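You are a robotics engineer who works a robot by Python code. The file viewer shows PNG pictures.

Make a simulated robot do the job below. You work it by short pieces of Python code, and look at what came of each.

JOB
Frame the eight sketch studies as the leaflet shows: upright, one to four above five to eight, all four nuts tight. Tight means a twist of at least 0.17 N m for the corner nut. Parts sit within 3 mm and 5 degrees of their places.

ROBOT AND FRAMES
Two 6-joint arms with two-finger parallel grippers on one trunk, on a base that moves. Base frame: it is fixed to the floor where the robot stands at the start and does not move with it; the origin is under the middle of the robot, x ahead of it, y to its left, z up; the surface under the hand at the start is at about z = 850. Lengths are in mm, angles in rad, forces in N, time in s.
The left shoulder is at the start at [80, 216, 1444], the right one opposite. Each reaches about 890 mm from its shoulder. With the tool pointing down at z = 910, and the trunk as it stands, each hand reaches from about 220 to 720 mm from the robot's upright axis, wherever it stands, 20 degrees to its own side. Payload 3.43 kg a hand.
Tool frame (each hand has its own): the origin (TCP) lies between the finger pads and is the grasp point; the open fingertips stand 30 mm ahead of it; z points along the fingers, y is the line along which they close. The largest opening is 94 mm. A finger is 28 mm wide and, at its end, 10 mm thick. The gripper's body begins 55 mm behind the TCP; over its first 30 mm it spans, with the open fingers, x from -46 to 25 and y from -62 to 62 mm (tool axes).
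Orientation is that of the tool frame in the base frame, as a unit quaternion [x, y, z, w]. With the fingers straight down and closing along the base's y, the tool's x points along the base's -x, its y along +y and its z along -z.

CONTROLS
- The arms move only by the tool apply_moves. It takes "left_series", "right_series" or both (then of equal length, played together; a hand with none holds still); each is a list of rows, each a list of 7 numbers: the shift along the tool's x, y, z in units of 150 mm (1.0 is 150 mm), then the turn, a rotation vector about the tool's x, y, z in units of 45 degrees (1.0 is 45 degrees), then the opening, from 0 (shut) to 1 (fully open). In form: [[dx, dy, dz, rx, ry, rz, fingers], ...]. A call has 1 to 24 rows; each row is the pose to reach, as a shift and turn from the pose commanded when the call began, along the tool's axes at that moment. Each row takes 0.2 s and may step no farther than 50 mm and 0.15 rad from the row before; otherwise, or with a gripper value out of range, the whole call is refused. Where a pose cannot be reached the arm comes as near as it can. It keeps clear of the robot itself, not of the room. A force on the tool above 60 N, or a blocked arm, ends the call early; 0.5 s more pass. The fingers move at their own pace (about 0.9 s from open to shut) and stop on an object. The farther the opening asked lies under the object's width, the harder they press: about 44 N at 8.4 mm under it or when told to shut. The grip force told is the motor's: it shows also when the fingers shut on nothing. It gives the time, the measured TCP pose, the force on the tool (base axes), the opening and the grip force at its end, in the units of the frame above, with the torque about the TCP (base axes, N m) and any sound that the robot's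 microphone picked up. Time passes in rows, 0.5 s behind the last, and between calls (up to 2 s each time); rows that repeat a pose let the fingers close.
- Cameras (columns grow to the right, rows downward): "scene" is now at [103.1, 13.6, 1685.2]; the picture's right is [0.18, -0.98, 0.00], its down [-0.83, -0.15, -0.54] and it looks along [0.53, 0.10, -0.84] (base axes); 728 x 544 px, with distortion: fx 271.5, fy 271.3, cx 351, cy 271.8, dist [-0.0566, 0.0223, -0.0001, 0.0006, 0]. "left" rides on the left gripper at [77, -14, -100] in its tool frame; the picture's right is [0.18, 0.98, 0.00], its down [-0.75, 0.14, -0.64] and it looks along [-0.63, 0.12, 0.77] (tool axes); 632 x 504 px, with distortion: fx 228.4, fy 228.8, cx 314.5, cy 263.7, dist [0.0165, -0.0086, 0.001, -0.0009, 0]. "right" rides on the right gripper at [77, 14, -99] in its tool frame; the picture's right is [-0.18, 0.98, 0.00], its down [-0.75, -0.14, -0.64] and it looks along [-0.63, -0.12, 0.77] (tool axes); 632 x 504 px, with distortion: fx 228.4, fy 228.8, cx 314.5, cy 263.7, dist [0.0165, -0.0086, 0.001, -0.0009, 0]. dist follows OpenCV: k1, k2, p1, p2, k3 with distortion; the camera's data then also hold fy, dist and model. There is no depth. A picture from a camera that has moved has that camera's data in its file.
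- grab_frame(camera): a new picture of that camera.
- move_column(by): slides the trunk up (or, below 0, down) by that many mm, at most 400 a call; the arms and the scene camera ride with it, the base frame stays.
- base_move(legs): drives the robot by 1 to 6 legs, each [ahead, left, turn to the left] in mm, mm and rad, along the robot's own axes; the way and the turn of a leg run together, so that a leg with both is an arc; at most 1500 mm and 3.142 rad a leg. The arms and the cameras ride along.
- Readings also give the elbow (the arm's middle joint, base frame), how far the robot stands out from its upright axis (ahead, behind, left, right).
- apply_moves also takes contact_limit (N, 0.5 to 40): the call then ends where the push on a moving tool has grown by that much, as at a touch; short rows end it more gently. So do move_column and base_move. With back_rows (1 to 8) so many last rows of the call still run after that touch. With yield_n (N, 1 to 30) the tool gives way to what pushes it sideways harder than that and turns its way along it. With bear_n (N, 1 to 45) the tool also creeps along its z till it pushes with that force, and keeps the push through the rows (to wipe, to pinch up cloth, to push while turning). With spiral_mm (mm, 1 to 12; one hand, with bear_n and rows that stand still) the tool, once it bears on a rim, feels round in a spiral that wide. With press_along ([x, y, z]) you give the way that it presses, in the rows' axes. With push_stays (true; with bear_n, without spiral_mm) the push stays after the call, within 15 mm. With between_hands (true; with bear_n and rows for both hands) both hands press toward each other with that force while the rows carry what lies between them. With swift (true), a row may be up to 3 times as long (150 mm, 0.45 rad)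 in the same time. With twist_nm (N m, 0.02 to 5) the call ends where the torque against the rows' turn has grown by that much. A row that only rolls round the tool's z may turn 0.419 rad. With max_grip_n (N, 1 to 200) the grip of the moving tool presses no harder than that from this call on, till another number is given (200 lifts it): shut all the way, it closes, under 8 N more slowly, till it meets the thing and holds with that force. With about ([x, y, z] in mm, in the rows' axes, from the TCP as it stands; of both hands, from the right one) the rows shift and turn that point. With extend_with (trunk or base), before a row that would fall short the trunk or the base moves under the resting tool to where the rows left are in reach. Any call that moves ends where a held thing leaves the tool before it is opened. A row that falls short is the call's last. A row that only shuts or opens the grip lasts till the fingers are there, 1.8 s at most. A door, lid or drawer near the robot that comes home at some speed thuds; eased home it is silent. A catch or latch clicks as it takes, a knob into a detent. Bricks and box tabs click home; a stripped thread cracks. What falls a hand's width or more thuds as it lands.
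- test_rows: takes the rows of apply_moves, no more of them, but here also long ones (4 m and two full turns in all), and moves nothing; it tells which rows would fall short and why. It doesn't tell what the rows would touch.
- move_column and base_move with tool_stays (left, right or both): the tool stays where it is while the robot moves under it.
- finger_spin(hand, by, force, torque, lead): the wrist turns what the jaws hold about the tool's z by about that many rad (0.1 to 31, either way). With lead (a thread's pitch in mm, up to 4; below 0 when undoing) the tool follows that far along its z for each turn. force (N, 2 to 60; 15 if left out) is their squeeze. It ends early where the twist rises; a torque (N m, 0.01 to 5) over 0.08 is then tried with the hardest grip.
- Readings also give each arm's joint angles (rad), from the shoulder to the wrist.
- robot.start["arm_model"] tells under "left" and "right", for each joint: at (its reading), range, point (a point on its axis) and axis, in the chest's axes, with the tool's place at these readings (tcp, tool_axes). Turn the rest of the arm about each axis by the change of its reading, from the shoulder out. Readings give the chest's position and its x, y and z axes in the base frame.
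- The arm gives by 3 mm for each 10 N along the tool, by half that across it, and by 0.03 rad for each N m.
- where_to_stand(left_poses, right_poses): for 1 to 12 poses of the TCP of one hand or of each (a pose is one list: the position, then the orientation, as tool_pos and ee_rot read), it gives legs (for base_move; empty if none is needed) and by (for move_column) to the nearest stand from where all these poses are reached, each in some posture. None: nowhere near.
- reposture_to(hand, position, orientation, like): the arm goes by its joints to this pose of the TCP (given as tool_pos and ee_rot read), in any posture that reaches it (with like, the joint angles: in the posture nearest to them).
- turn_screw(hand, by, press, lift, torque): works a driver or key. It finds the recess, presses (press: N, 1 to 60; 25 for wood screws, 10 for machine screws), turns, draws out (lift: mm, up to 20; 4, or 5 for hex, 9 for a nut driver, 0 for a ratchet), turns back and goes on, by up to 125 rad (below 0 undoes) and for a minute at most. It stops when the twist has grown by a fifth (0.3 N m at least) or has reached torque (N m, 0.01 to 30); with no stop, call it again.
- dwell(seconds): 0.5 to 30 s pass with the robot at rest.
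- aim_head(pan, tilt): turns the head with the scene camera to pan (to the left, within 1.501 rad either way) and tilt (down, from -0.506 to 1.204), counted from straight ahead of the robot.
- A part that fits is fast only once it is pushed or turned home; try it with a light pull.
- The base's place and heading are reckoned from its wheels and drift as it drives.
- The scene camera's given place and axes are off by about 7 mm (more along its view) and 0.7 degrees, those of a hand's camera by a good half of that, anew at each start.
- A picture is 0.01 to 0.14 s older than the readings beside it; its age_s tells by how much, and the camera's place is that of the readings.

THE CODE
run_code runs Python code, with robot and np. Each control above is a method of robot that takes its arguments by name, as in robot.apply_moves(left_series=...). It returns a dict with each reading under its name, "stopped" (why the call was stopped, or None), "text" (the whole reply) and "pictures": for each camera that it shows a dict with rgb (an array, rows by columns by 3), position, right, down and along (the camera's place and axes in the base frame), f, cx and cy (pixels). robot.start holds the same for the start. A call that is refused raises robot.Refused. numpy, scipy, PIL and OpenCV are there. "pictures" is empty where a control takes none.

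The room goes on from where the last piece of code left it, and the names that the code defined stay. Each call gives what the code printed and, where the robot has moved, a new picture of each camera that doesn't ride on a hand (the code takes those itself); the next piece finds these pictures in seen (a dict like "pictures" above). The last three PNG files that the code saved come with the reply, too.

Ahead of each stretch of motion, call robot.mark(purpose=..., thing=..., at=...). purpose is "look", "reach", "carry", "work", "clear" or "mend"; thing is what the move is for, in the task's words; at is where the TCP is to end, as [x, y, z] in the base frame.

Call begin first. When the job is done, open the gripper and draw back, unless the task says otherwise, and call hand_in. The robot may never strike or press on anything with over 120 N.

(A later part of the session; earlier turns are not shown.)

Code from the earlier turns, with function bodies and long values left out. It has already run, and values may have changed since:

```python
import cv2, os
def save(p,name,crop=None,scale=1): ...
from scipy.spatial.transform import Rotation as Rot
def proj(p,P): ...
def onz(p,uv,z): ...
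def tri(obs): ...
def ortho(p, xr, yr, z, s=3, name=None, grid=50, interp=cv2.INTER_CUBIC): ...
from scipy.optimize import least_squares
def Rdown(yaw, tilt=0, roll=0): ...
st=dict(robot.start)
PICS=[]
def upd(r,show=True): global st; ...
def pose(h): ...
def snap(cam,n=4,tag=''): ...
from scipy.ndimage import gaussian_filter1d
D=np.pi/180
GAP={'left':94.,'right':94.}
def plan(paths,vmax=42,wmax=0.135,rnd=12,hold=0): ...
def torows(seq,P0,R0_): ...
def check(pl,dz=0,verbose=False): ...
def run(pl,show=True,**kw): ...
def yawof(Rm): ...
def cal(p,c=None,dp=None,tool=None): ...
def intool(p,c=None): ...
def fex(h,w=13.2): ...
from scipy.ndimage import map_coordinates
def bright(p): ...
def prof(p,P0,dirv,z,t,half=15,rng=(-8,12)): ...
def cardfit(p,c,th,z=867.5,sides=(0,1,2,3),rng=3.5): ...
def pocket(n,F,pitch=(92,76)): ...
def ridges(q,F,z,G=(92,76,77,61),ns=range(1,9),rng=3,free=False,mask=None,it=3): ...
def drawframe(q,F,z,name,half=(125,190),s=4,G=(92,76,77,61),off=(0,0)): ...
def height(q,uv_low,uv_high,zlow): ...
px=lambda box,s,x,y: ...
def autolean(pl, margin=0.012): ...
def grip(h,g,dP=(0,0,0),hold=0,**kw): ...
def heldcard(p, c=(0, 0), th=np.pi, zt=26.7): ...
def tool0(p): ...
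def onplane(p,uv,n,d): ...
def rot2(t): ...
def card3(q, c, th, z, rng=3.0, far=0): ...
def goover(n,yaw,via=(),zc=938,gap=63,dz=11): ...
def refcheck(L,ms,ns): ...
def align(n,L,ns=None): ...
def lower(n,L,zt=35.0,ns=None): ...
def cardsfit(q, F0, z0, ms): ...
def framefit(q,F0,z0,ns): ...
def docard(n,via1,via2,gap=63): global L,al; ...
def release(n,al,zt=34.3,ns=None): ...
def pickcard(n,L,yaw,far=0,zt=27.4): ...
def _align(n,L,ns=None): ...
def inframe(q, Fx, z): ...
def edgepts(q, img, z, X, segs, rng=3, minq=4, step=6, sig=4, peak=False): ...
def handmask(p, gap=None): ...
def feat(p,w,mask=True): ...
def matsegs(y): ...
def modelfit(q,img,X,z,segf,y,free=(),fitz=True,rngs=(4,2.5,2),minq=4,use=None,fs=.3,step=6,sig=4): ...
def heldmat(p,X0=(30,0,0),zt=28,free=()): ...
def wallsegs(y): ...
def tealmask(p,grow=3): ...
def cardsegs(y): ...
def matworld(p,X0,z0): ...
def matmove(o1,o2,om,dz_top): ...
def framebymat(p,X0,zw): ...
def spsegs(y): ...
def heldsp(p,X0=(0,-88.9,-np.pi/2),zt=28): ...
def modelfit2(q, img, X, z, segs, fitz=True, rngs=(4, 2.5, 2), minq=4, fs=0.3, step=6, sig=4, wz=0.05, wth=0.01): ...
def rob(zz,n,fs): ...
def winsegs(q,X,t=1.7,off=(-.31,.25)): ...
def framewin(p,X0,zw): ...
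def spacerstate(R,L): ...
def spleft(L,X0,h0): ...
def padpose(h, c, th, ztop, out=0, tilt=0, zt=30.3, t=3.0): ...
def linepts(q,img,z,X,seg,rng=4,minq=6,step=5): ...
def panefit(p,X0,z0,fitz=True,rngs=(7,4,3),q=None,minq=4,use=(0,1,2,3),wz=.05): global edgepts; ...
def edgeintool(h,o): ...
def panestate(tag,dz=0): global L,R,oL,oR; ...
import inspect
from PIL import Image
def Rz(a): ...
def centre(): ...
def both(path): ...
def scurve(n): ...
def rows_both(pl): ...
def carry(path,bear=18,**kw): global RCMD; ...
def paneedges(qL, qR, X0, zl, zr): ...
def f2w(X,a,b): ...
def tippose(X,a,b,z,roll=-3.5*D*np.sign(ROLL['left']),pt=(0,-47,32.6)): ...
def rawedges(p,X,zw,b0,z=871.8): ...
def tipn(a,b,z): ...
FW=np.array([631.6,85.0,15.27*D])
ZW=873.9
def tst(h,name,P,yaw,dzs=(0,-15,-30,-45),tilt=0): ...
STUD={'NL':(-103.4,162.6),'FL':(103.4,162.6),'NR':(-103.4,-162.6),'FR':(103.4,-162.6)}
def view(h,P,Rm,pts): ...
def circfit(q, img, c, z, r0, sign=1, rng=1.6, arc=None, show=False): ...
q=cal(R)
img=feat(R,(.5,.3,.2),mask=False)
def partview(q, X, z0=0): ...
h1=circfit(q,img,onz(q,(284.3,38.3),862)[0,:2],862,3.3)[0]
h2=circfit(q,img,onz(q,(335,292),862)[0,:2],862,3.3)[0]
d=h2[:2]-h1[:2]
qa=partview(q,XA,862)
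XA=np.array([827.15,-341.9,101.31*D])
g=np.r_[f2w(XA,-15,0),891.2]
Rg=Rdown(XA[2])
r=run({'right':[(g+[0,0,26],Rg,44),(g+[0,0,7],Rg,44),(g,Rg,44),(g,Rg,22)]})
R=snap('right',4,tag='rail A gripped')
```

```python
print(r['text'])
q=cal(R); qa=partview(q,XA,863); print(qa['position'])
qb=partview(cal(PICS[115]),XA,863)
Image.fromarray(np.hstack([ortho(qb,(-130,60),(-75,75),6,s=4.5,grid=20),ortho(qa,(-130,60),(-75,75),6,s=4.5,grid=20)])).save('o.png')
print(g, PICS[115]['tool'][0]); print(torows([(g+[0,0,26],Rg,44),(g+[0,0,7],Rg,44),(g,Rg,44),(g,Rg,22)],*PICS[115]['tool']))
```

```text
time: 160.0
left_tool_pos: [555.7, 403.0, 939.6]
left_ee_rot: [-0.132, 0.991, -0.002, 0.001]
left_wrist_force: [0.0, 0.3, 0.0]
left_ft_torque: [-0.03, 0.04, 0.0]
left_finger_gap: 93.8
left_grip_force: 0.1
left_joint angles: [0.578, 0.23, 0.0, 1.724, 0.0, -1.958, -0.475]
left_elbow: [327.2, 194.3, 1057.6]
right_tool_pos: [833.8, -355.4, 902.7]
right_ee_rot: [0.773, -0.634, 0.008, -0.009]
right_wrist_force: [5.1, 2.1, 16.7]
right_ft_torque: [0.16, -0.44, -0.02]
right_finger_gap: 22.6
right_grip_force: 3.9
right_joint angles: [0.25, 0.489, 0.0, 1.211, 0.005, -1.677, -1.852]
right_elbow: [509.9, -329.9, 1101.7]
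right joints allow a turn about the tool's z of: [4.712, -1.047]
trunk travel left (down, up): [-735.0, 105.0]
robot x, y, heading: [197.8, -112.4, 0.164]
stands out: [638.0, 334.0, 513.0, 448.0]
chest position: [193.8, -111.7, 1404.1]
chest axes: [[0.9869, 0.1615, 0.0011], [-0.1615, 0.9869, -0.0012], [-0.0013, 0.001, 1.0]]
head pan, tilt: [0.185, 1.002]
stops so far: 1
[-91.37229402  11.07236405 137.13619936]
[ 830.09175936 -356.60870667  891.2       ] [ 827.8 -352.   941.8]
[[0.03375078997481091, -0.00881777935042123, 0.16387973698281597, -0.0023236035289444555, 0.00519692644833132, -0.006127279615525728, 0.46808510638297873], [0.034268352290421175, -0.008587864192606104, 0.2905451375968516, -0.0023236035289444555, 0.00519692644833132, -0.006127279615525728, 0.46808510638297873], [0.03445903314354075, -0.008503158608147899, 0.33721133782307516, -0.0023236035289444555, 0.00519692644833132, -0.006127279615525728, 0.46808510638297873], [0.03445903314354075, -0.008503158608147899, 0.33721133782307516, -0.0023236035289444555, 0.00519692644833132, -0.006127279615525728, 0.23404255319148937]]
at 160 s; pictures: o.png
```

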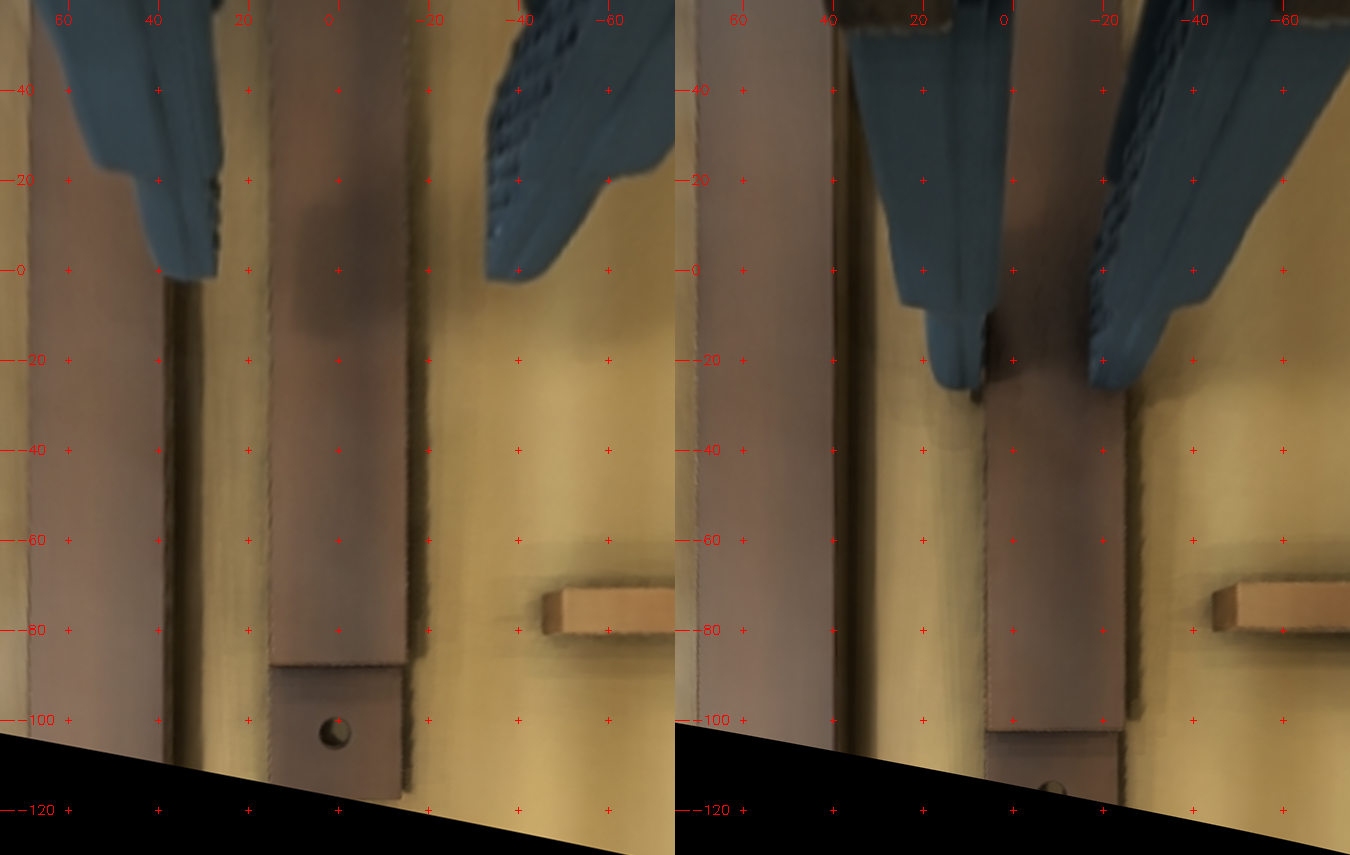

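```python
def runc(h,seq,cmd,**kw):
    r=upd(robot.apply_moves(**{h+'_series':torows(seq,*cmd)},**kw)); GAP[h]=seq[-1][2]; return r
XA2=np.r_[f2w(XA,-14.4,-9.0),XA[2]]
g2=np.r_[f2w(XA2,-15,0),891.5]
robot.mark(purpose='mend',thing='short rail',at=g2.round().tolist())
r=runc('right',[(g+[0,0,15],Rg,22.6),((g+g2)/2+[0,0,20],Rg,48),(g2+[0,0,19],Rg,48)],(g,Rg))
R=snap('right',4,tag='over rail A again'); q=cal(R); qa=partview(q,XA2,863); print(qa['position'])
save(R,'r.png',scale=2); ortho(qa,(-130,90),(-75,75),6,s=4.5,grid=20,name='o.png');
```

```text
left [556.6 402.7 939.7] [-0.131  0.991 -0.001  0.   ] F [1.1, 0.0, -0.2] T [0.01, 0.02, 0.0] gap 93.8 grip 0.0
right [ 841.2 -368.   910.8] [ 0.773 -0.635  0.001  0.003] F [0.0, -0.2, 0.5] T [-0.02, -0.02, 0.01] gap 48.5 grip 0.1
t 161.0 stopped None base [197.5, -112.4, 0.164] chest z 1403.8
pic 117 right over rail A again
[-90.33029143  12.72707274 145.9453581 ]
at 161 s; pictures: scene, r.png, o.png
```

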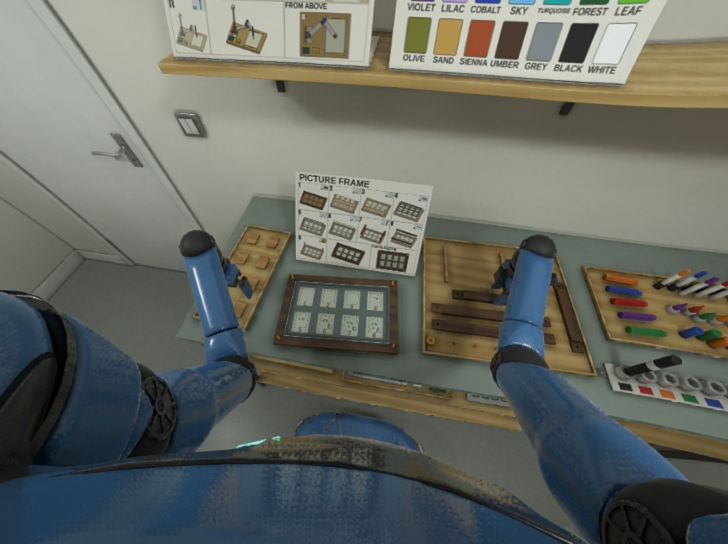

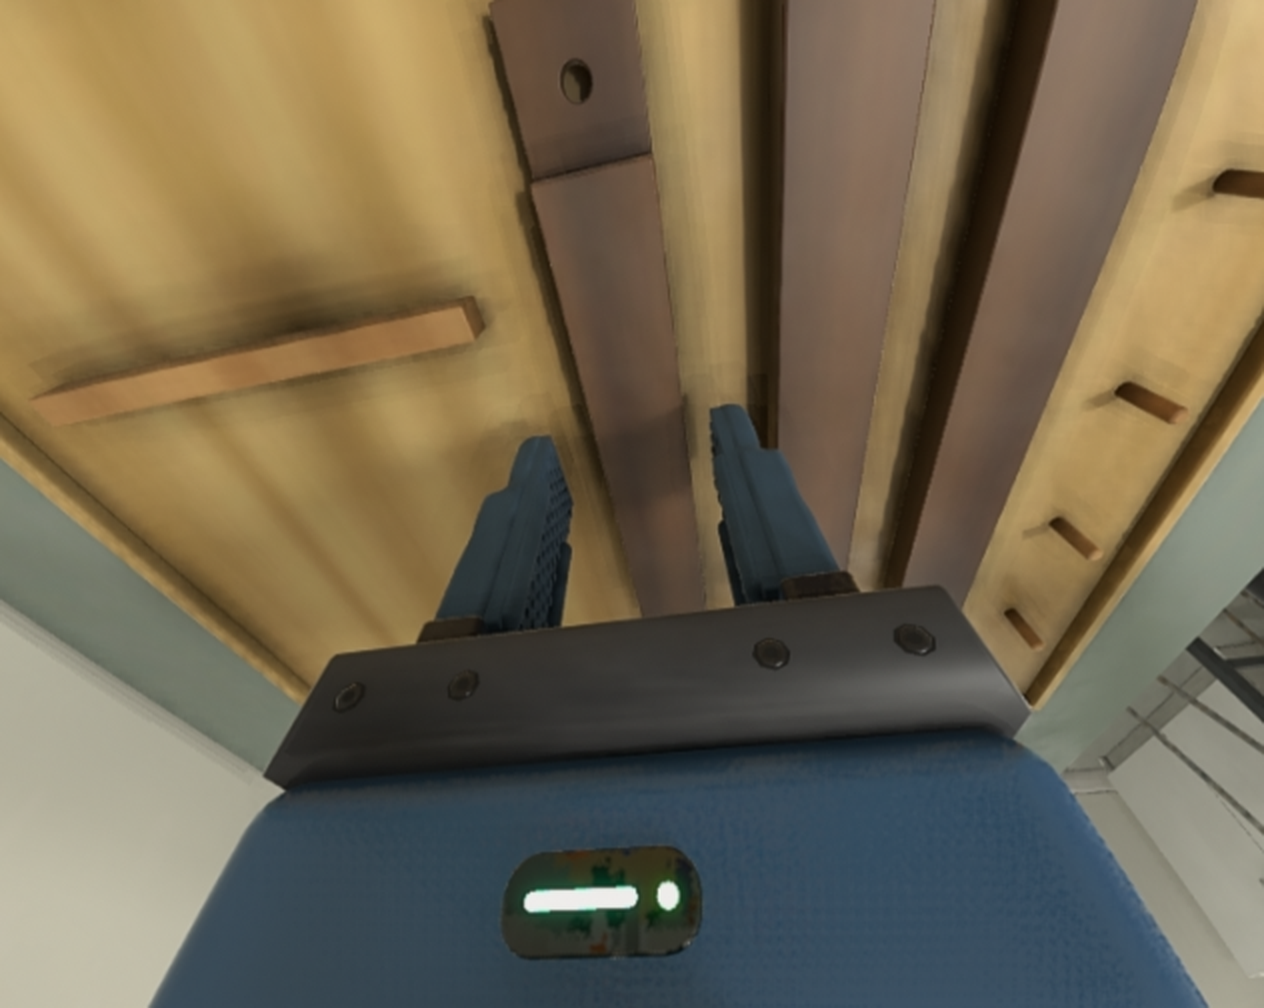

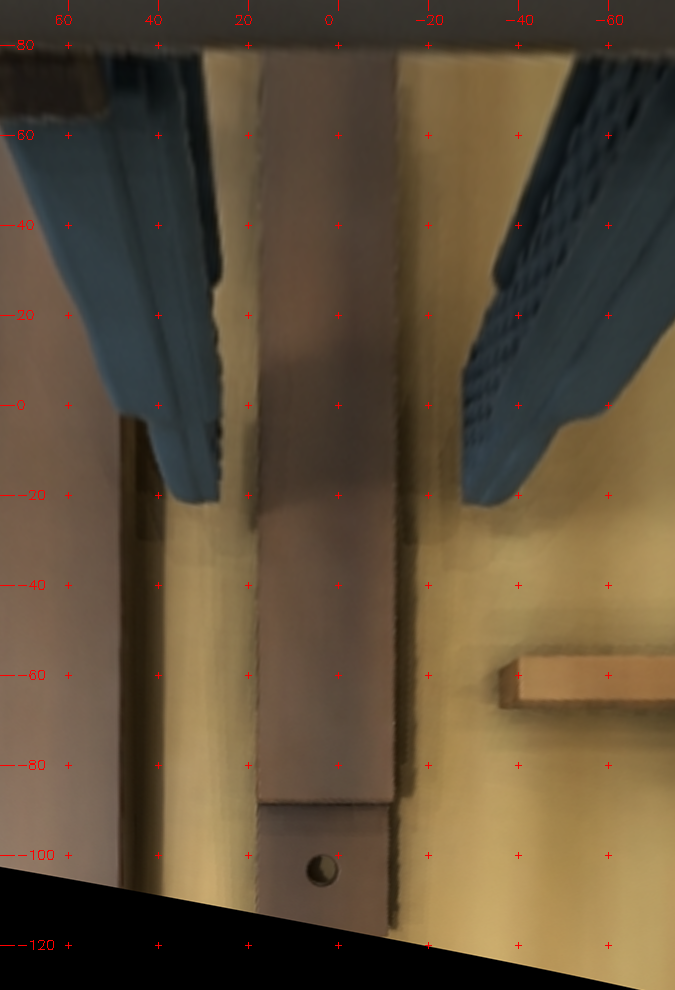

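```python
def grasp(h,g,Rg,gap,close,pre=(),hold=0):
    seq=[(g+np.array(d,float),Rg,gap) for d in pre]+[(g,Rg,gap)]
    r=run({h:seq},show=False)
    F=np.array(st[h+'_wrist_force']); print('down',st[h+'_tool_pos'],F)
    if r['stopped'] or np.linalg.norm(F)>3: print('TOUCH'); return r
    P,Rm=pose(h); return run({h:[(P,Rm,close)]*(1+hold)})
XA3=np.r_[f2w(XA2,-.3,2.6),XA2[2]-.25*D]
g=np.r_[f2w(XA3,-15,0),891.8]; Rg=Rdown(XA3[2])
robot.mark(purpose='reach',thing='short rail',at=g.round().tolist())
r=grasp('right',g,Rg,48,22,pre=[(0,0,7)])
R=snap('right',4,tag='rail A gripped'); q=cal(R); qa=partview(q,XA3,863); print(qa['position'])
save(R,'r.png',scale=2); ortho(qa,(-130,90),(-75,75),6,s=4.5,grid=20,name='o.png');
```

```text
down [840.2, -371.3, 891.5] [0.2 0.2 0. ]
left [556.5 402.7 939.6] [-0.131  0.991 -0.001  0.   ] F [-0.3, -0.3, 0.4] T [0.06, 0.01, -0.01] gap 93.8 grip 0.1
right [ 838.9 -371.2  892.6] [ 0.772 -0.635  0.    -0.004] F [0.1, -0.5, 1.4] T [0.13, -0.02, -0.03] gap 29.8 grip 43.0
t 163.2 stopped None base [197.6, -112.4, 0.164] chest z 1403.8
pic 118 right rail A gripped
[-93.77815105  13.63317035 126.82142411]
at 163 s; pictures: scene, r.png, o.png
```

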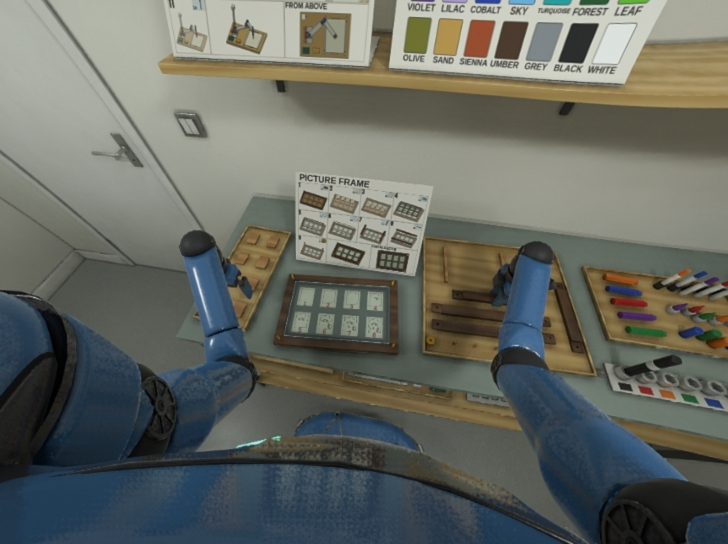

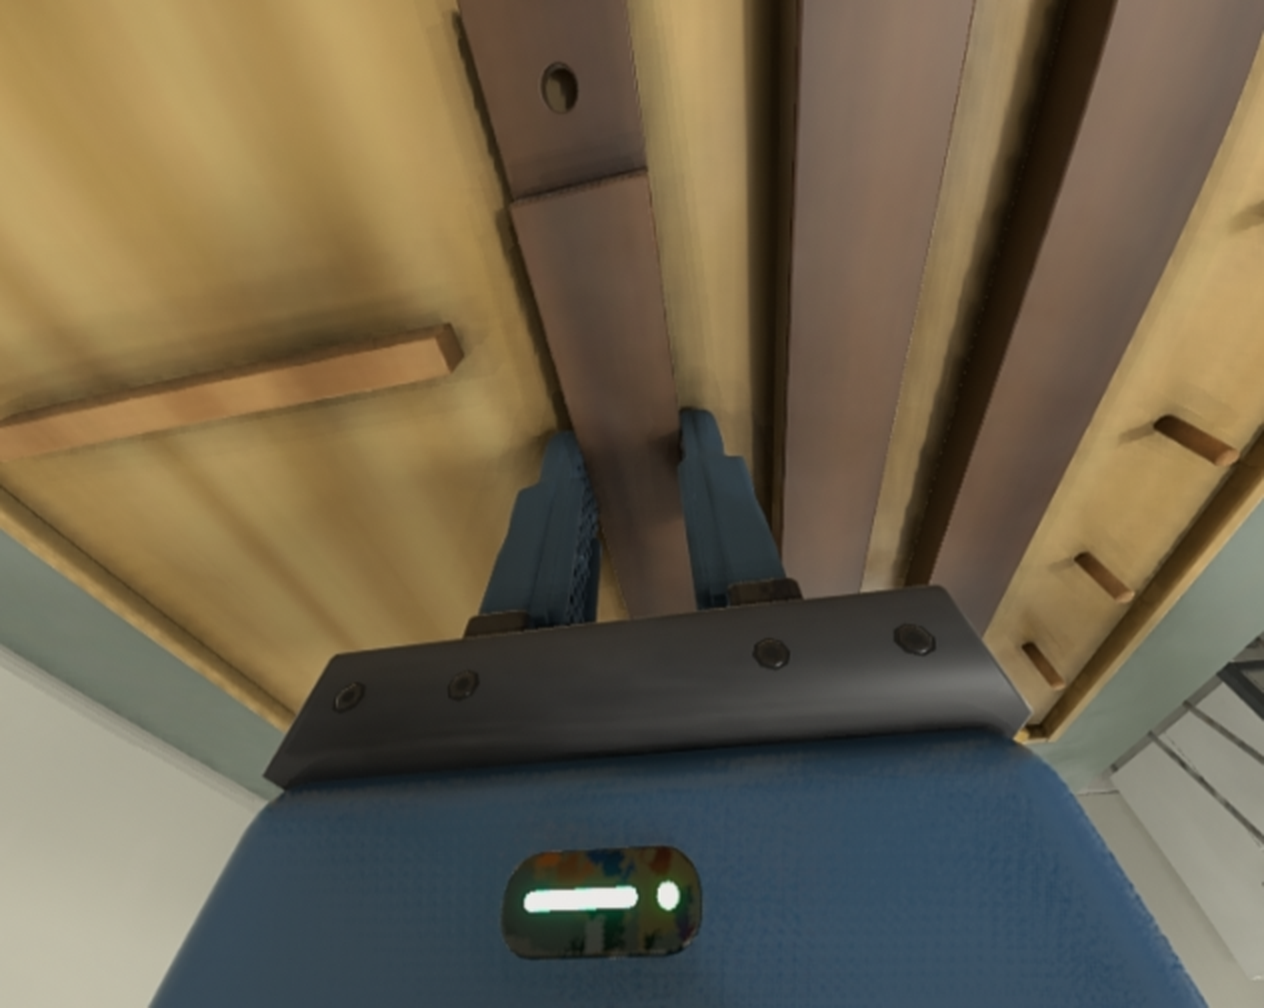

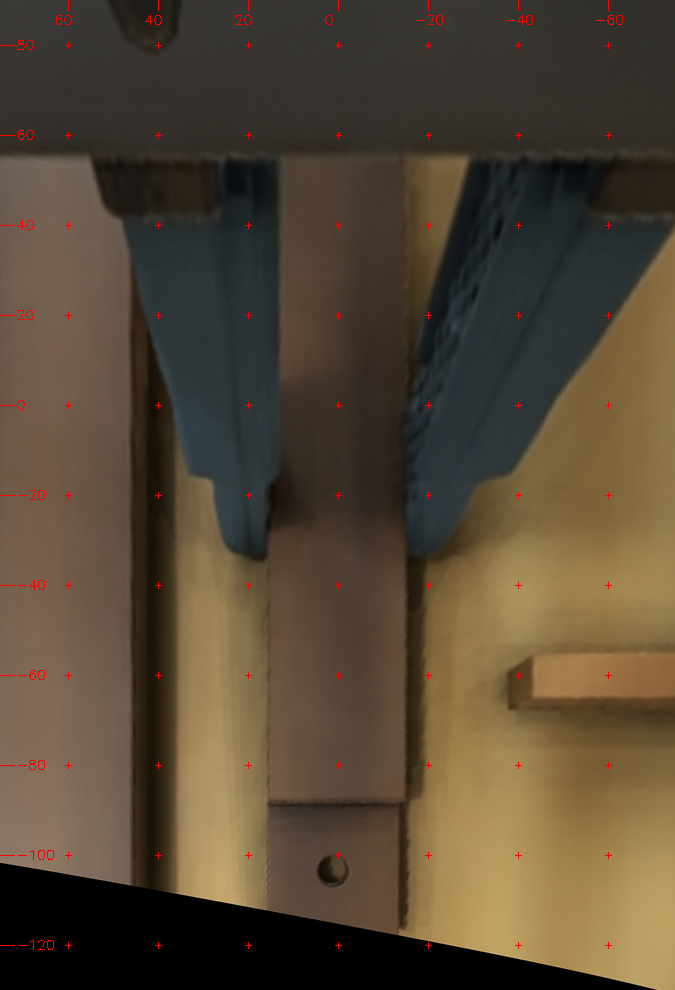

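```python
def sideedge(qa,p,y0,xs,z,rng=1.8,minq=2.5):
    d=np.arange(-rng-1.5,rng+1.51,.05); out=[]; im=p['rgb'].astype(float)
    for x in xs:
        V=np.zeros((len(d),3))
        for o in (-2,-1,0,1,2):
            uv=proj(qa,np.c_[np.full(len(d),x+o),y0+d,np.full(len(d),z)])
            V+=np.stack([map_coordinates(im[...,c],[uv[:,1],uv[:,0]],order=1,cval=np.nan) for c in range(3)],1)/5
        if np.isnan(V).any(): continue
        g=np.linalg.norm(gaussian_filter1d(V,8,order=1,axis=0,mode='nearest'),axis=1)*20; j=np.where(abs(d)<=rng,g,-9).argmax()
        if g[j]>minq and abs(d[j])<rng-.1:
            w=np.clip(g-.6*g[j],0,None)*(abs(d-d[j])<1.5); out.append((x,y0+(w@d)/w.sum(),g[j]))
    return np.array(out)
def railinhand(p,xc,yc=0,zlap=29.6,ztop=None,hole=-103.4,show=True,xs=None):
    # rail axes: x along the rail (away from the camera), y = tool y, z up; origin at the TCP
    q=cal(p,tool=(np.zeros(3),Rdown(0))); ztop=zlap-6 if ztop is None else ztop
    img=feat(p,(.5,.3,.2),mask=False)
    h,e=circfit(q,img,(xc+hole,yc),-zlap,3.6,sign=0,rng=1.0)
    xs1=np.arange(h[0]+20,-20,5); 
    eA=sideedge(q,p,yc+15.2,xs1,-ztop); eB=sideedge(q,p,yc-15.2,np.r_[xs1,np.arange(45,70,5)],-ztop)
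    if show: print('hole',h.round(2),round(e,2)); print(eA.round(2).T); print(eB.round(2).T)
    return h,eA,eB,q
np.set_printoptions(linewidth=220,suppress=True)
h,eA,eB,qt=railinhand(R,16)
print(qt['position'])
```

```text
hole [-87.67   0.05   3.66] 0.04
[[-67.67 -62.67 -57.67 -52.67 -47.67 -42.67 -37.67 -32.67 -27.67 -22.67]
 [ 15.56  15.68  16.04  15.66  15.43  15.51  15.45  16.86  15.55  15.53]
 [ 28.29  23.03  22.01  25.02  23.96  24.72  20.76  16.72  14.33   8.95]]
[[-67.67 -62.67 -57.67 -52.67 -47.67 -42.67 -37.67 -32.67 -27.67 -22.67  45.    50.    55.    60.    65.  ]
 [-15.31 -15.41 -15.39 -15.39 -15.39 -15.52 -15.48 -15.47 -15.57 -15.53 -15.65 -15.54 -15.65 -15.13 -15.38]
 [ 61.22  62.24  64.32  63.86  58.9   59.25  55.7   57.52  62.1   53.03   6.15  10.41  10.1   11.82  11.28]]
[-76.93034978  12.56246783  97.69330798]
at 163 s; pictures: none, as the robot has not moved
```

```python
P0,R0g=pose('right'); 
def railstate(hx,hy,ang,zfloor,P0,R0g,zlapw):
    # rail's axes and its bottom point under the near hole, in the tool frame
    yaw=yawof(R0g)+ang; Rr=R0g.T@Rz(yaw)
    pt=Rdown(0).T@np.array([hx,hy,-(P0[2]-zlapw)]); return {'R':Rr,'hole':pt+Rr@[0,0,zfloor-zlapw]}
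RS=railstate(h[0],h[1],-.05*D,857,P0,R0g,863); print(RS)
def railpose(RS,hole_xy,yaw,zbot):
    Rt=Rz(yaw)@RS['R'].T; return np.r_[hole_xy,zbot]-Rt@RS['hole'],Rt
ZS=ZW+23.7
Ph,Rh=railpose(RS,f2w(FW,*STUD['NR']),FW[2],ZS+3.5); print(Ph)
def between(Ra,Rb,t): return Rot.from_rotvec(Rot.from_matrix(Rb@Ra.T).as_rotvec()*t).as_matrix()@Ra
pl=plan({'right':[(P0+[0,0,22],R0g,22),(np.r_[(P0+(Ph-P0)*.22)[:2],943],between(R0g,Rh,.22),22),(np.r_[Ph[:2],943],Rh,22),(Ph,Rh,22,.5)]},rnd=8)
check(pl)
robot.mark(purpose='carry',thing='short rail',at=(Ph-[0,0,27]).round().tolist())
r=run(pl)
R=snap('right',6,tag='rail A over studs'); save(R,'r.png',scale=2)
h2,eA,eB,qt=railinhand(R,16)
XR=framewin(R,FW,ZW)
```

```text
{'R': array([[-0.99998667, -0.00090408, -0.00508394],
       [-0.00087265,  0.99998052, -0.00618079],
       [ 0.00508943, -0.00617627, -0.99996798]]), 'hole': array([87.69754846,  0.08402629, 35.59980785])}
[659.04304594 -75.83546983 937.1450362 ]
right 13 rows; max ik err 0.0 at 5 qmin [-0.44  0.21  0.    1.2  -0.01 -1.97 -1.86] qmax [ 0.27  0.52  0.    1.75  0.01 -1.72  0.33] maxstep 0.2
left [556.6 402.5 939.6] [-0.131  0.991 -0.001  0.   ] F [-0.5, -0.2, 0.9] T [-0.02, -0.02, -0.01] gap 93.8 grip 0.1
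right [657.6 -77.  936.5] [-0.133  0.991 -0.004  0.   ] F [-0.3, 0.5, 0.1] T [0.01, 0.0, 0.03] gap 29.8 grip 44.1
t 166.3 stopped None base [197.6, -112.4, 0.164] chest z 1403.8
pic 119 right rail A over studs
hole [-88.03   0.12   3.58] 0.12
[[-68.03 -63.03 -58.03 -53.03 -48.03 -43.03 -38.03 -33.03 -28.03 -23.03]
 [ 15.69  16.25  16.36  16.51  16.5   16.47  16.15  15.    15.45  15.48]
 [ 18.36  21.16  19.46  21.89  23.55  26.85  25.16  28.83  25.26  34.97]]
[[-68.03 -63.03 -58.03 -53.03 -48.03 -43.03 -38.03 -33.03 -28.03 -23.03  45.    50.    55.    60.    65.  ]
 [-15.45 -15.46 -15.46 -15.45 -15.43 -15.5  -15.47 -15.42 -15.48 -15.48 -15.58 -15.6  -15.57 -15.5  -15.51]
 [ 68.8   70.65  67.47  70.78  66.88  72.18  70.63  66.74  60.36  69.38  62.45  71.55  66.21  71.14  69.11]]
frame by windows [630.87  82.69] 15.28 875.28 23 0.23
at 166 s; pictures: scene, r.png
```

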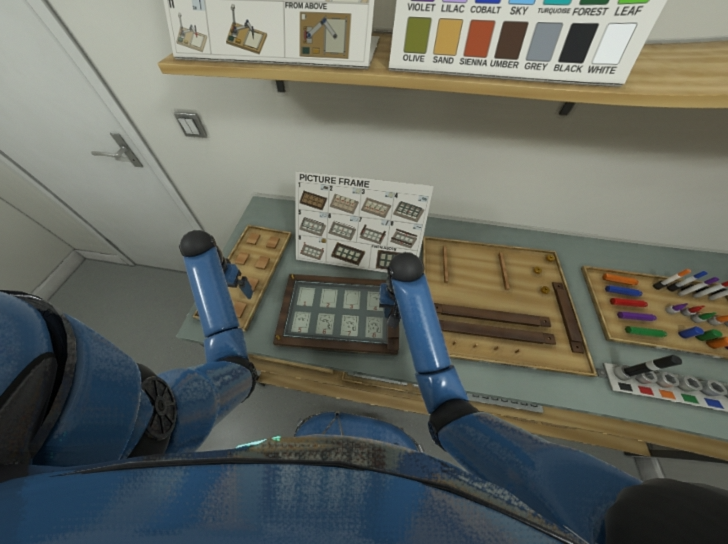

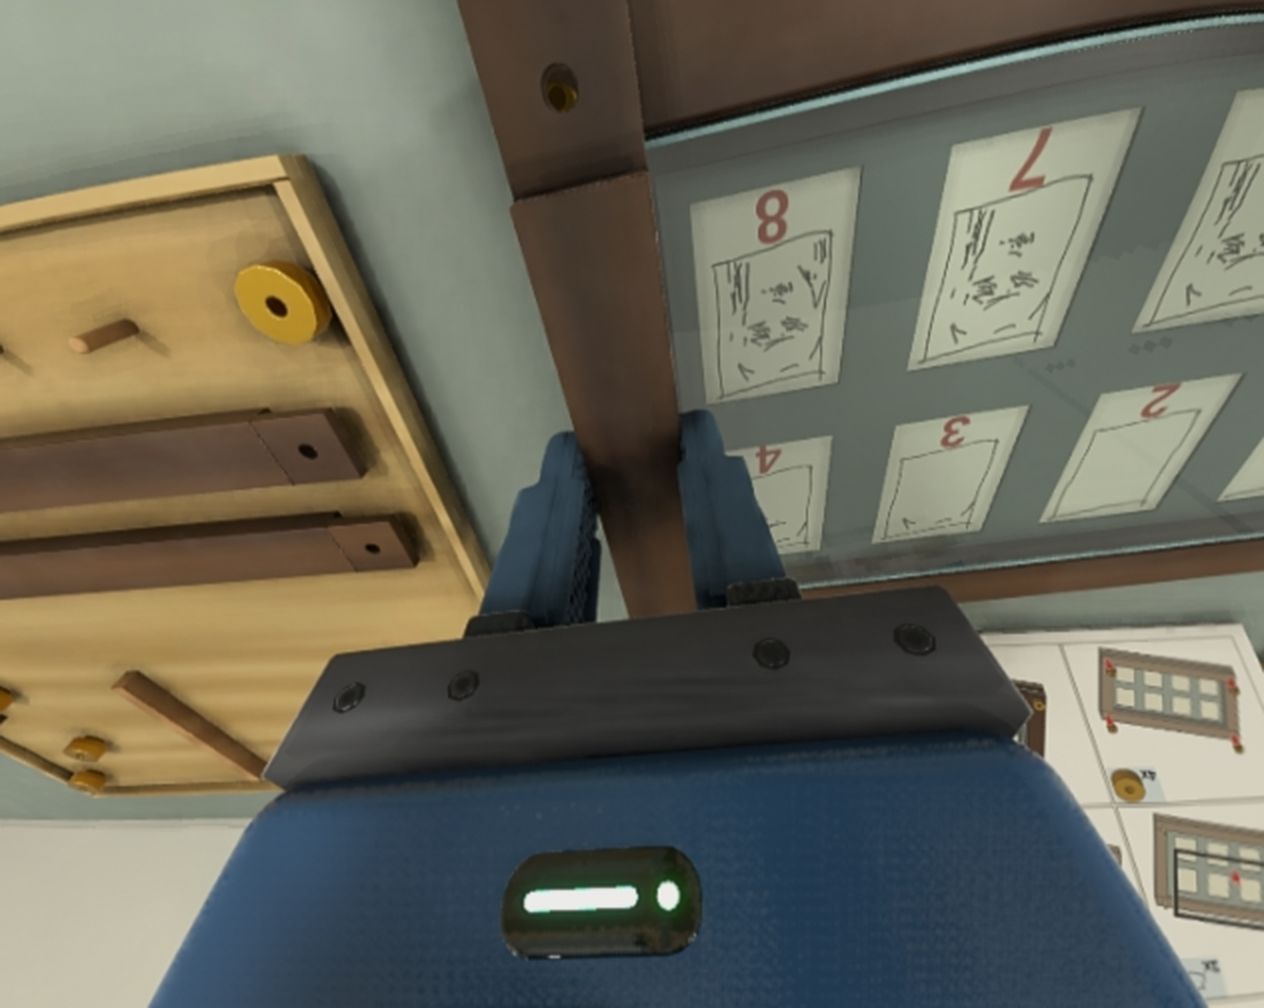

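```python
def railerr(p,RS,X,zw,studs,span):
    P,Rm=p['tool']; Rr=Rm@RS['R']; h1=P+Rm@RS['hole']; h2=h1+Rr[:,0]*span; out=[]
    for hh,k in zip((h1,h2),studs):
        e=np.r_[rot2(-X[2])@(hh[:2]-X[:2])-STUD[k],hh[2]-zw-23.7]; out.append(e); print(k,'hole-stud (a,b), bottom over stud top',e.round(2))
    print('rail roll deg',round(np.arcsin(Rr[2,1])/D,2),'pitch',round(np.arcsin(Rr[2,0])/D,2))
    return np.array(out)
def overlay(p,circles,s=14,half=22,name=None,gain=1.6):
    q=cal(p); c=proj(q,np.array(circles[0][0],float)).ravel(); x0,y0=int(c[0])-half,int(c[1])-half
    im=np.array(Image.fromarray(p['rgb']).crop((x0,y0,x0+2*half,y0+2*half)).resize((2*half*s,2*half*s),Image.BICUBIC)); im=np.clip(im*gain,0,255).astype('uint8'); raw=im.copy()
    for C,r_,col in circles:
        a=np.arange(0,360,12)*D; uv=proj(q,np.array(C)+r_*np.c_[np.cos(a),np.sin(a),0*a])
        for u in uv: cv2.circle(im,(int((u[0]+.5-x0)*s),int((u[1]+.5-y0)*s)),2,col,-1)
    out=np.hstack([raw,im])
    if name: Image.fromarray(out).save(name)
    return out
def holeview(p,RS,X,zw,k,th=6,name='h.png'):
    P,Rm=p['tool']; hb=P+Rm@RS['hole']; Rr=Rm@RS['R']
    return overlay(p,[(hb+Rr[:,2]*th,3.6,(255,0,0)),(hb,3.6,(0,255,255)),(np.r_[f2w(X,*STUD[k]),zw+23.7],2.5,(0,255,0))],name=name)
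E=railerr(R,RS,XR[0],XR[1],('NR','FR'),206.8); holeview(R,RS,XR[0],XR[1],'NR');
```

```text
NR hole-stud (a,b), bottom over stud top [-0.63  1.3   2.02]
FR hole-stud (a,b), bottom over stud top [-0.63  1.14  0.74]
rail roll deg -0.1 pitch -0.35
at 166 s; pictures: h.png
```

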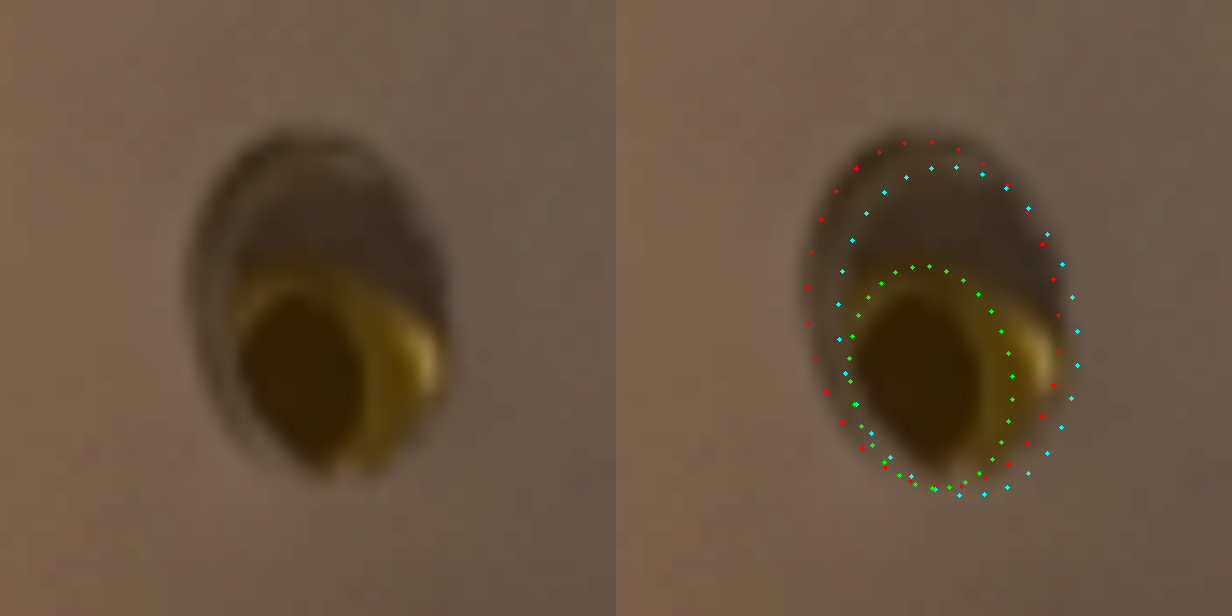

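```python
RS['hole']=RS['hole']+[0.25,0,0]
def nudge(h,da,db,dz=0,dyaw=0,about=None,n=1,g=None,X=None,**kw):
    X=FW if X is None else X
    P,Rm=pose(h); c=P if about is None else np.array(about); seq=[]
    for k in (scurve(n) if n>1 else [1]):
        Q=Rz(dyaw*k); seq.append((c+Q@(P-c)+np.r_[rot2(X[2])@[da,db],dz]*k,Q@Rm,GAP[h] if g is None else g))
    return run({h:seq},**kw)
r=nudge('right',.95,-1.6)
R=snap('right',6,tag='rail A aligned'); XR=framewin(R,XR[0],XR[1])
E=railerr(R,RS,XR[0],XR[1],('NR','FR'),206.8); holeview(R,RS,XR[0],XR[1],'NR');
```

```text
left [556.6 402.6 939.5] [-0.131  0.991 -0.001  0.   ] F [-0.1, 0.2, 0.3] T [0.0, 0.0, -0.01] gap 93.8 grip 0.1
right [660.3 -76.4 936.5] [-0.133  0.991 -0.004  0.001] F [1.1, -0.9, 0.0] T [0.0, 0.03, 0.0] gap 29.8 grip 43.1
t 167.0 stopped None base [197.6, -112.4, 0.164] chest z 1403.8
pic 120 right rail A aligned
frame by windows [631.85  84.51] 15.21 875.05 23 0.23
NR hole-stud (a,b), bottom over stud top [ 0.71 -0.45  2.07]
FR hole-stud (a,b), bottom over stud top [ 0.71 -0.38  1.21]
rail roll deg -0.12 pitch -0.24
at 167 s; pictures: scene, h.png
```

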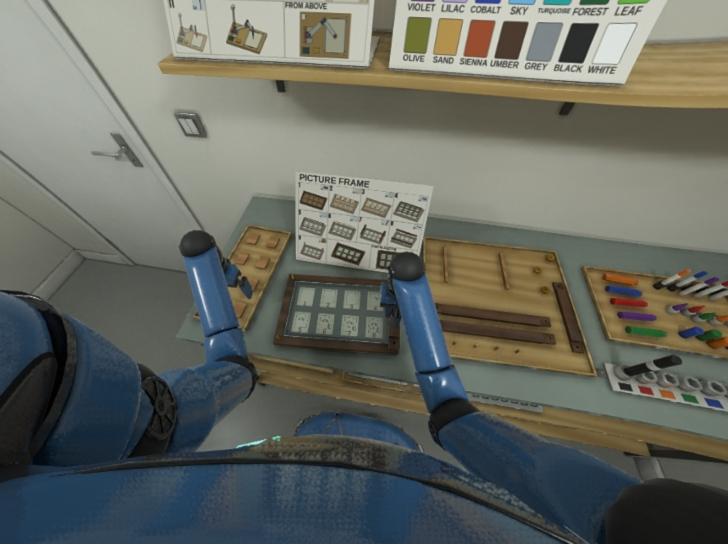

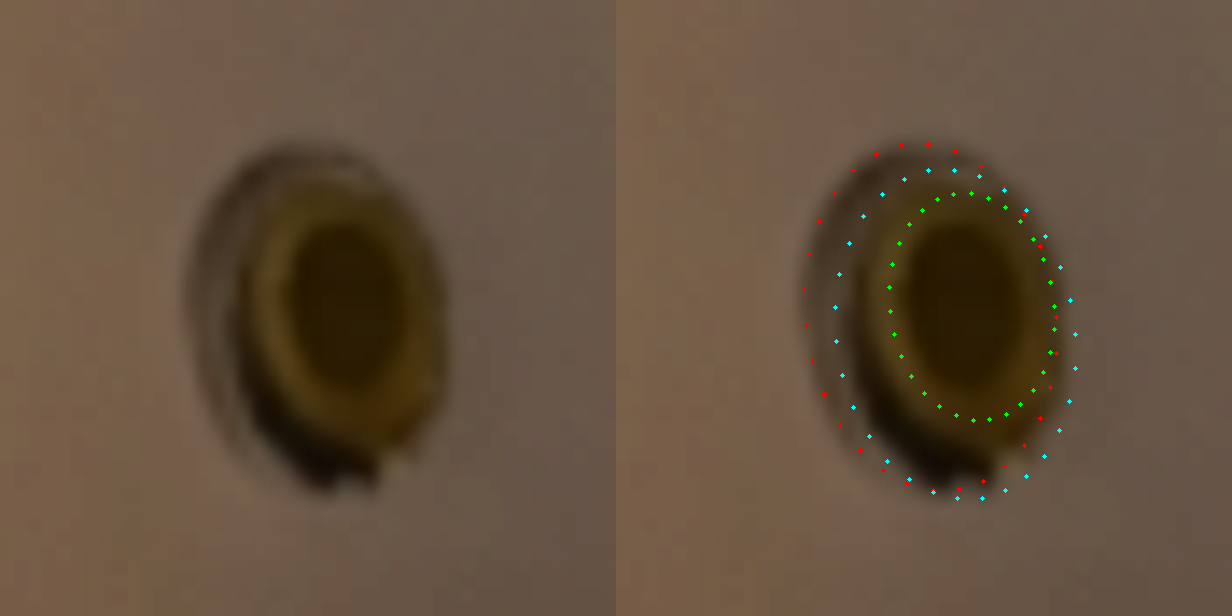

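```python
P,Rm=pose('right'); c=np.r_[rot2(FW[2])@[-.6,.2],0]
robot.mark(purpose='carry',thing='short rail',at=(P-[0,0,26]).round().tolist())
r=run({'right':[(P+c+[0,0,-z],Rm,22) for z in (1,3,6,11,16,21,24.5,26.2)]},contact_limit=5)
R=snap('right',6,tag='rail A down'); XR=framewin(R,XR[0],XR[1])
E=railerr(R,RS,XR[0],XR[1],('NR','FR'),206.8); save(R,'r.png',scale=2)
```

```text
left [556.5 402.6 939.5] [-0.131  0.991 -0.001  0.   ] F [-0.8, 0.2, 0.7] T [0.02, -0.04, 0.02] gap 93.8 grip 0.1
right [659.4 -77.2 909.9] [-0.134  0.991 -0.004  0.001] F [-0.7, -0.5, -0.8] T [-0.03, -0.01, 0.0] gap 29.8 grip 44.1
t 168.9 stopped None base [197.6, -112.4, 0.164] chest z 1403.8
pic 121 right rail A down
frame by windows [631.98  83.4 ] 15.32 874.59 19 0.17
NR hole-stud (a,b), bottom over stud top [ -0.5    0.13 -24.07]
FR hole-stud (a,b), bottom over stud top [ -0.5    0.24 -24.94]
rail roll deg -0.12 pitch -0.24
at 169 s; pictures: scene, r.png
```

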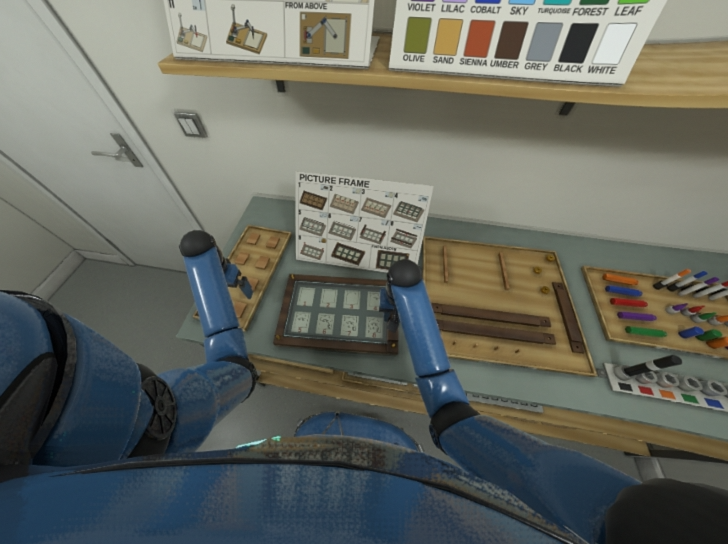

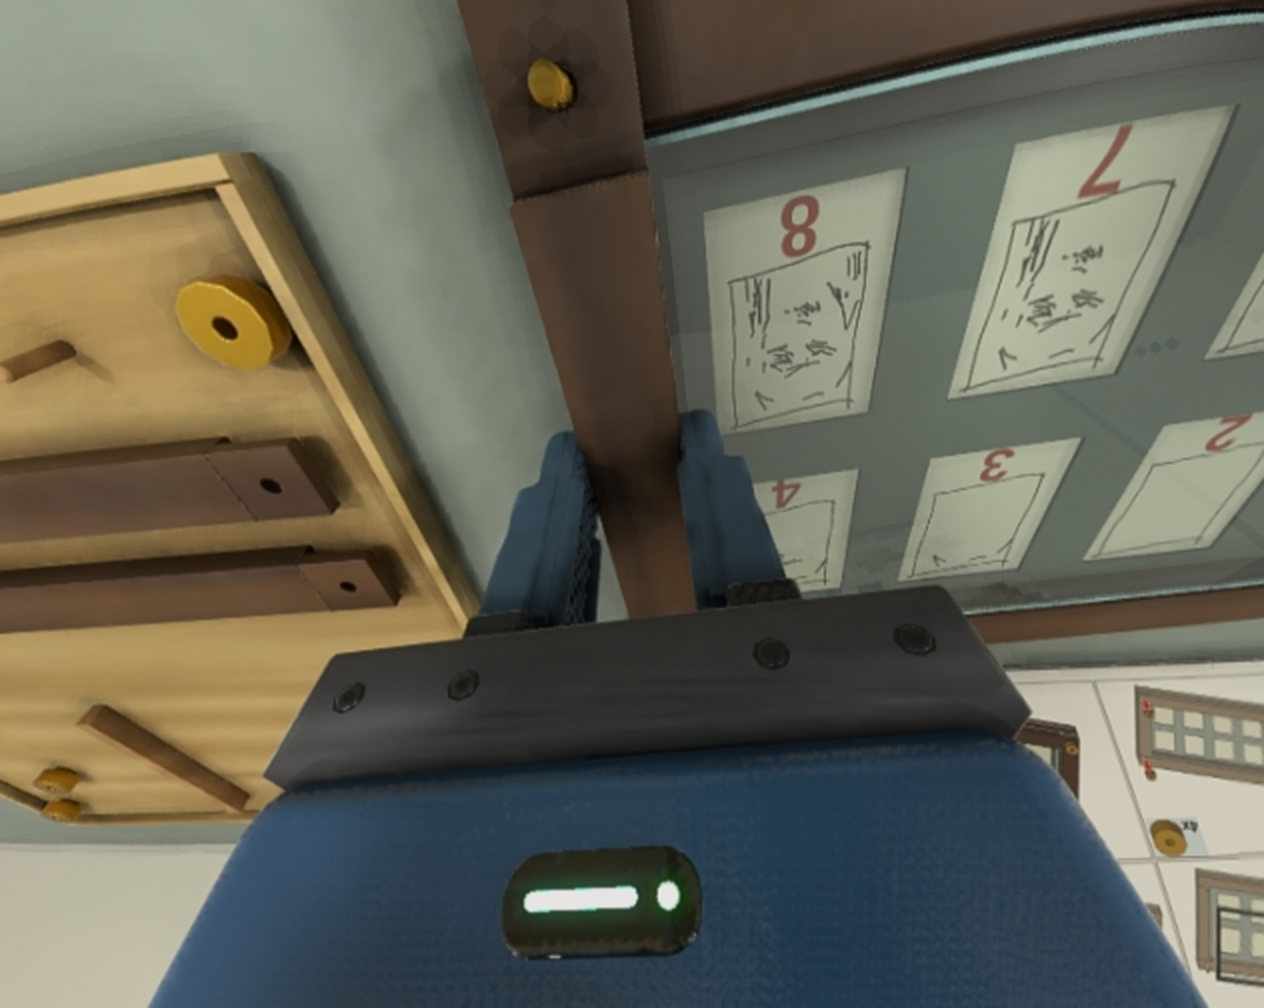

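```python
for i,p in enumerate(PICS[85:100]): print(85+i,p['cam'],p['tag'],p.get('stand'),p['tool'][0].round() if 'tool' in p else '')
ims=[ortho(cal(PICS[i]),(720,1110),(-660,-480),866,s=2.6,grid=50) for i in (96,98)]
ims.append(ortho(PICS[114],(720+17,1110+17),(-660+10,-480+10),866,s=2.6,grid=50))
Image.fromarray(np.hstack([i[:1010,:466] for i in ims])).save('o.png')
```

```text
85 right near pane 3 [ 975. -412.  912.]
86 left near pane 3 [ 927. -184.  908.]
87 right at pane 3 [ 974. -410.  902.]
88 left at pane 3 [ 930. -191.  901.]
89 right squeezed 3 [ 972. -408.  902.]
90 left squeezed 3 [ 933. -194.  900.]
91 right pane up 15 3 [ 972. -408.  916.]
92 left pane up 15 3 [ 932. -194.  915.]
93 right pane up 60 3 [ 974. -408.  960.]
94 left pane up 60 3 [ 932. -195.  959.]
95 scene pane held 3 
96 right pane held 3 [ 974. -408.  960.]
97 left pane held 3 [ 932. -195.  959.]
98 right pane retracted 3 [ 724. -450.  946.]
99 left pane retracted 3 [ 683. -236.  946.]
at 169 s; pictures: o.png
```

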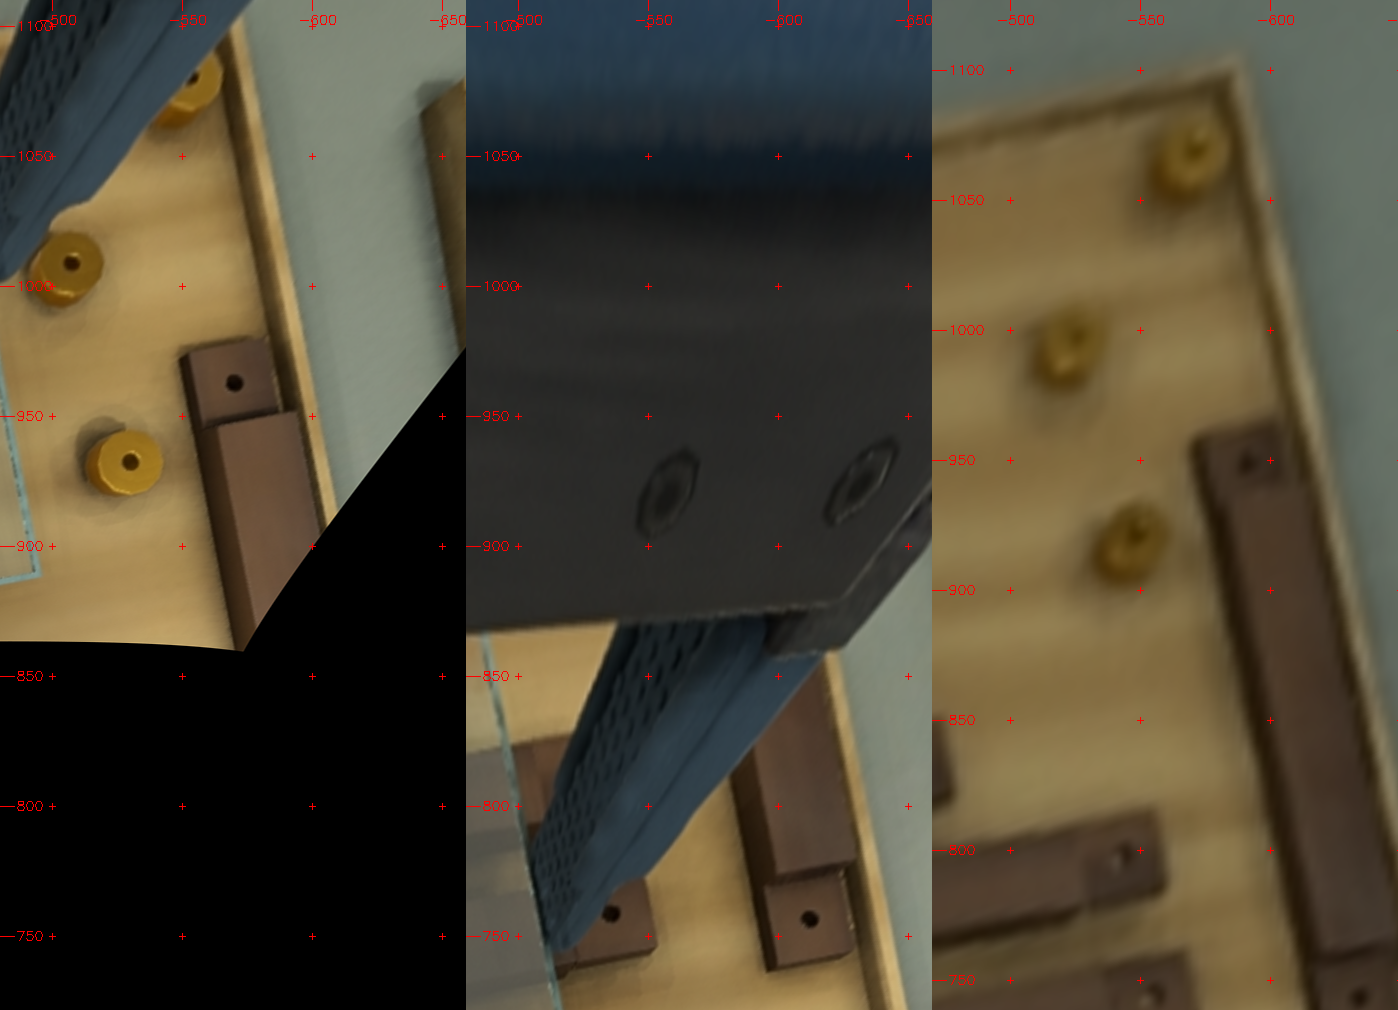

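```python
P,Rm=pose('right')
robot.mark(purpose='clear',thing='short rail',at=(P+[0,0,20]).round().tolist())
r=run({'right':[(P+[0,0,-.6],Rm,22),(P+[0,0,-.6],Rm,46)]},show=False)
XB=np.array([859,-586.5,12*D]); gB=np.r_[f2w(XB,-11,0),935]
P,Rm=pose('right')
pl=plan({'right':[(P+[0,0,24],Rm,46),(gB,Rdown(XB[2]),46)]},rnd=8,vmax=46); check(pl)
robot.mark(purpose='reach',thing='short rail',at=[*gB[:2].round().tolist(),892])
r=run(pl)
R=snap('right',6,tag='over rail B'); save(R,'r.png',scale=2)
qa=partview(cal(R),XB,863); print(qa['position']); ortho(qa,(-130,130),(-60,80),3,s=4.5,grid=20,name='o.png');
```

```text
right 14 rows; max ik err 0.0 at 8 qmin [-0.43  0.18  0.    0.74 -0.01 -1.95 -0.68] qmax [ 0.64  0.81  0.    1.77  0.   -1.56  0.32] maxstep 0.2
left [556.6 402.4 939.5] [-0.131  0.991 -0.001  0.   ] F [0.6, 0.1, 0.0] T [-0.01, 0.0, 0.01] gap 93.8 grip 0.0
right [ 846.8 -589.3  935.3] [-0.107  0.994  0.    -0.002] F [0.1, 0.2, -0.8] T [0.0, 0.0, 0.04] gap 46.0 grip 0.1
t 172.9 stopped None base [197.6, -112.4, 0.164] chest z 1403.8
pic 122 right over rail B
[-89.11862288  11.93339361 170.30393698]
at 173 s; pictures: scene, r.png, o.png
```

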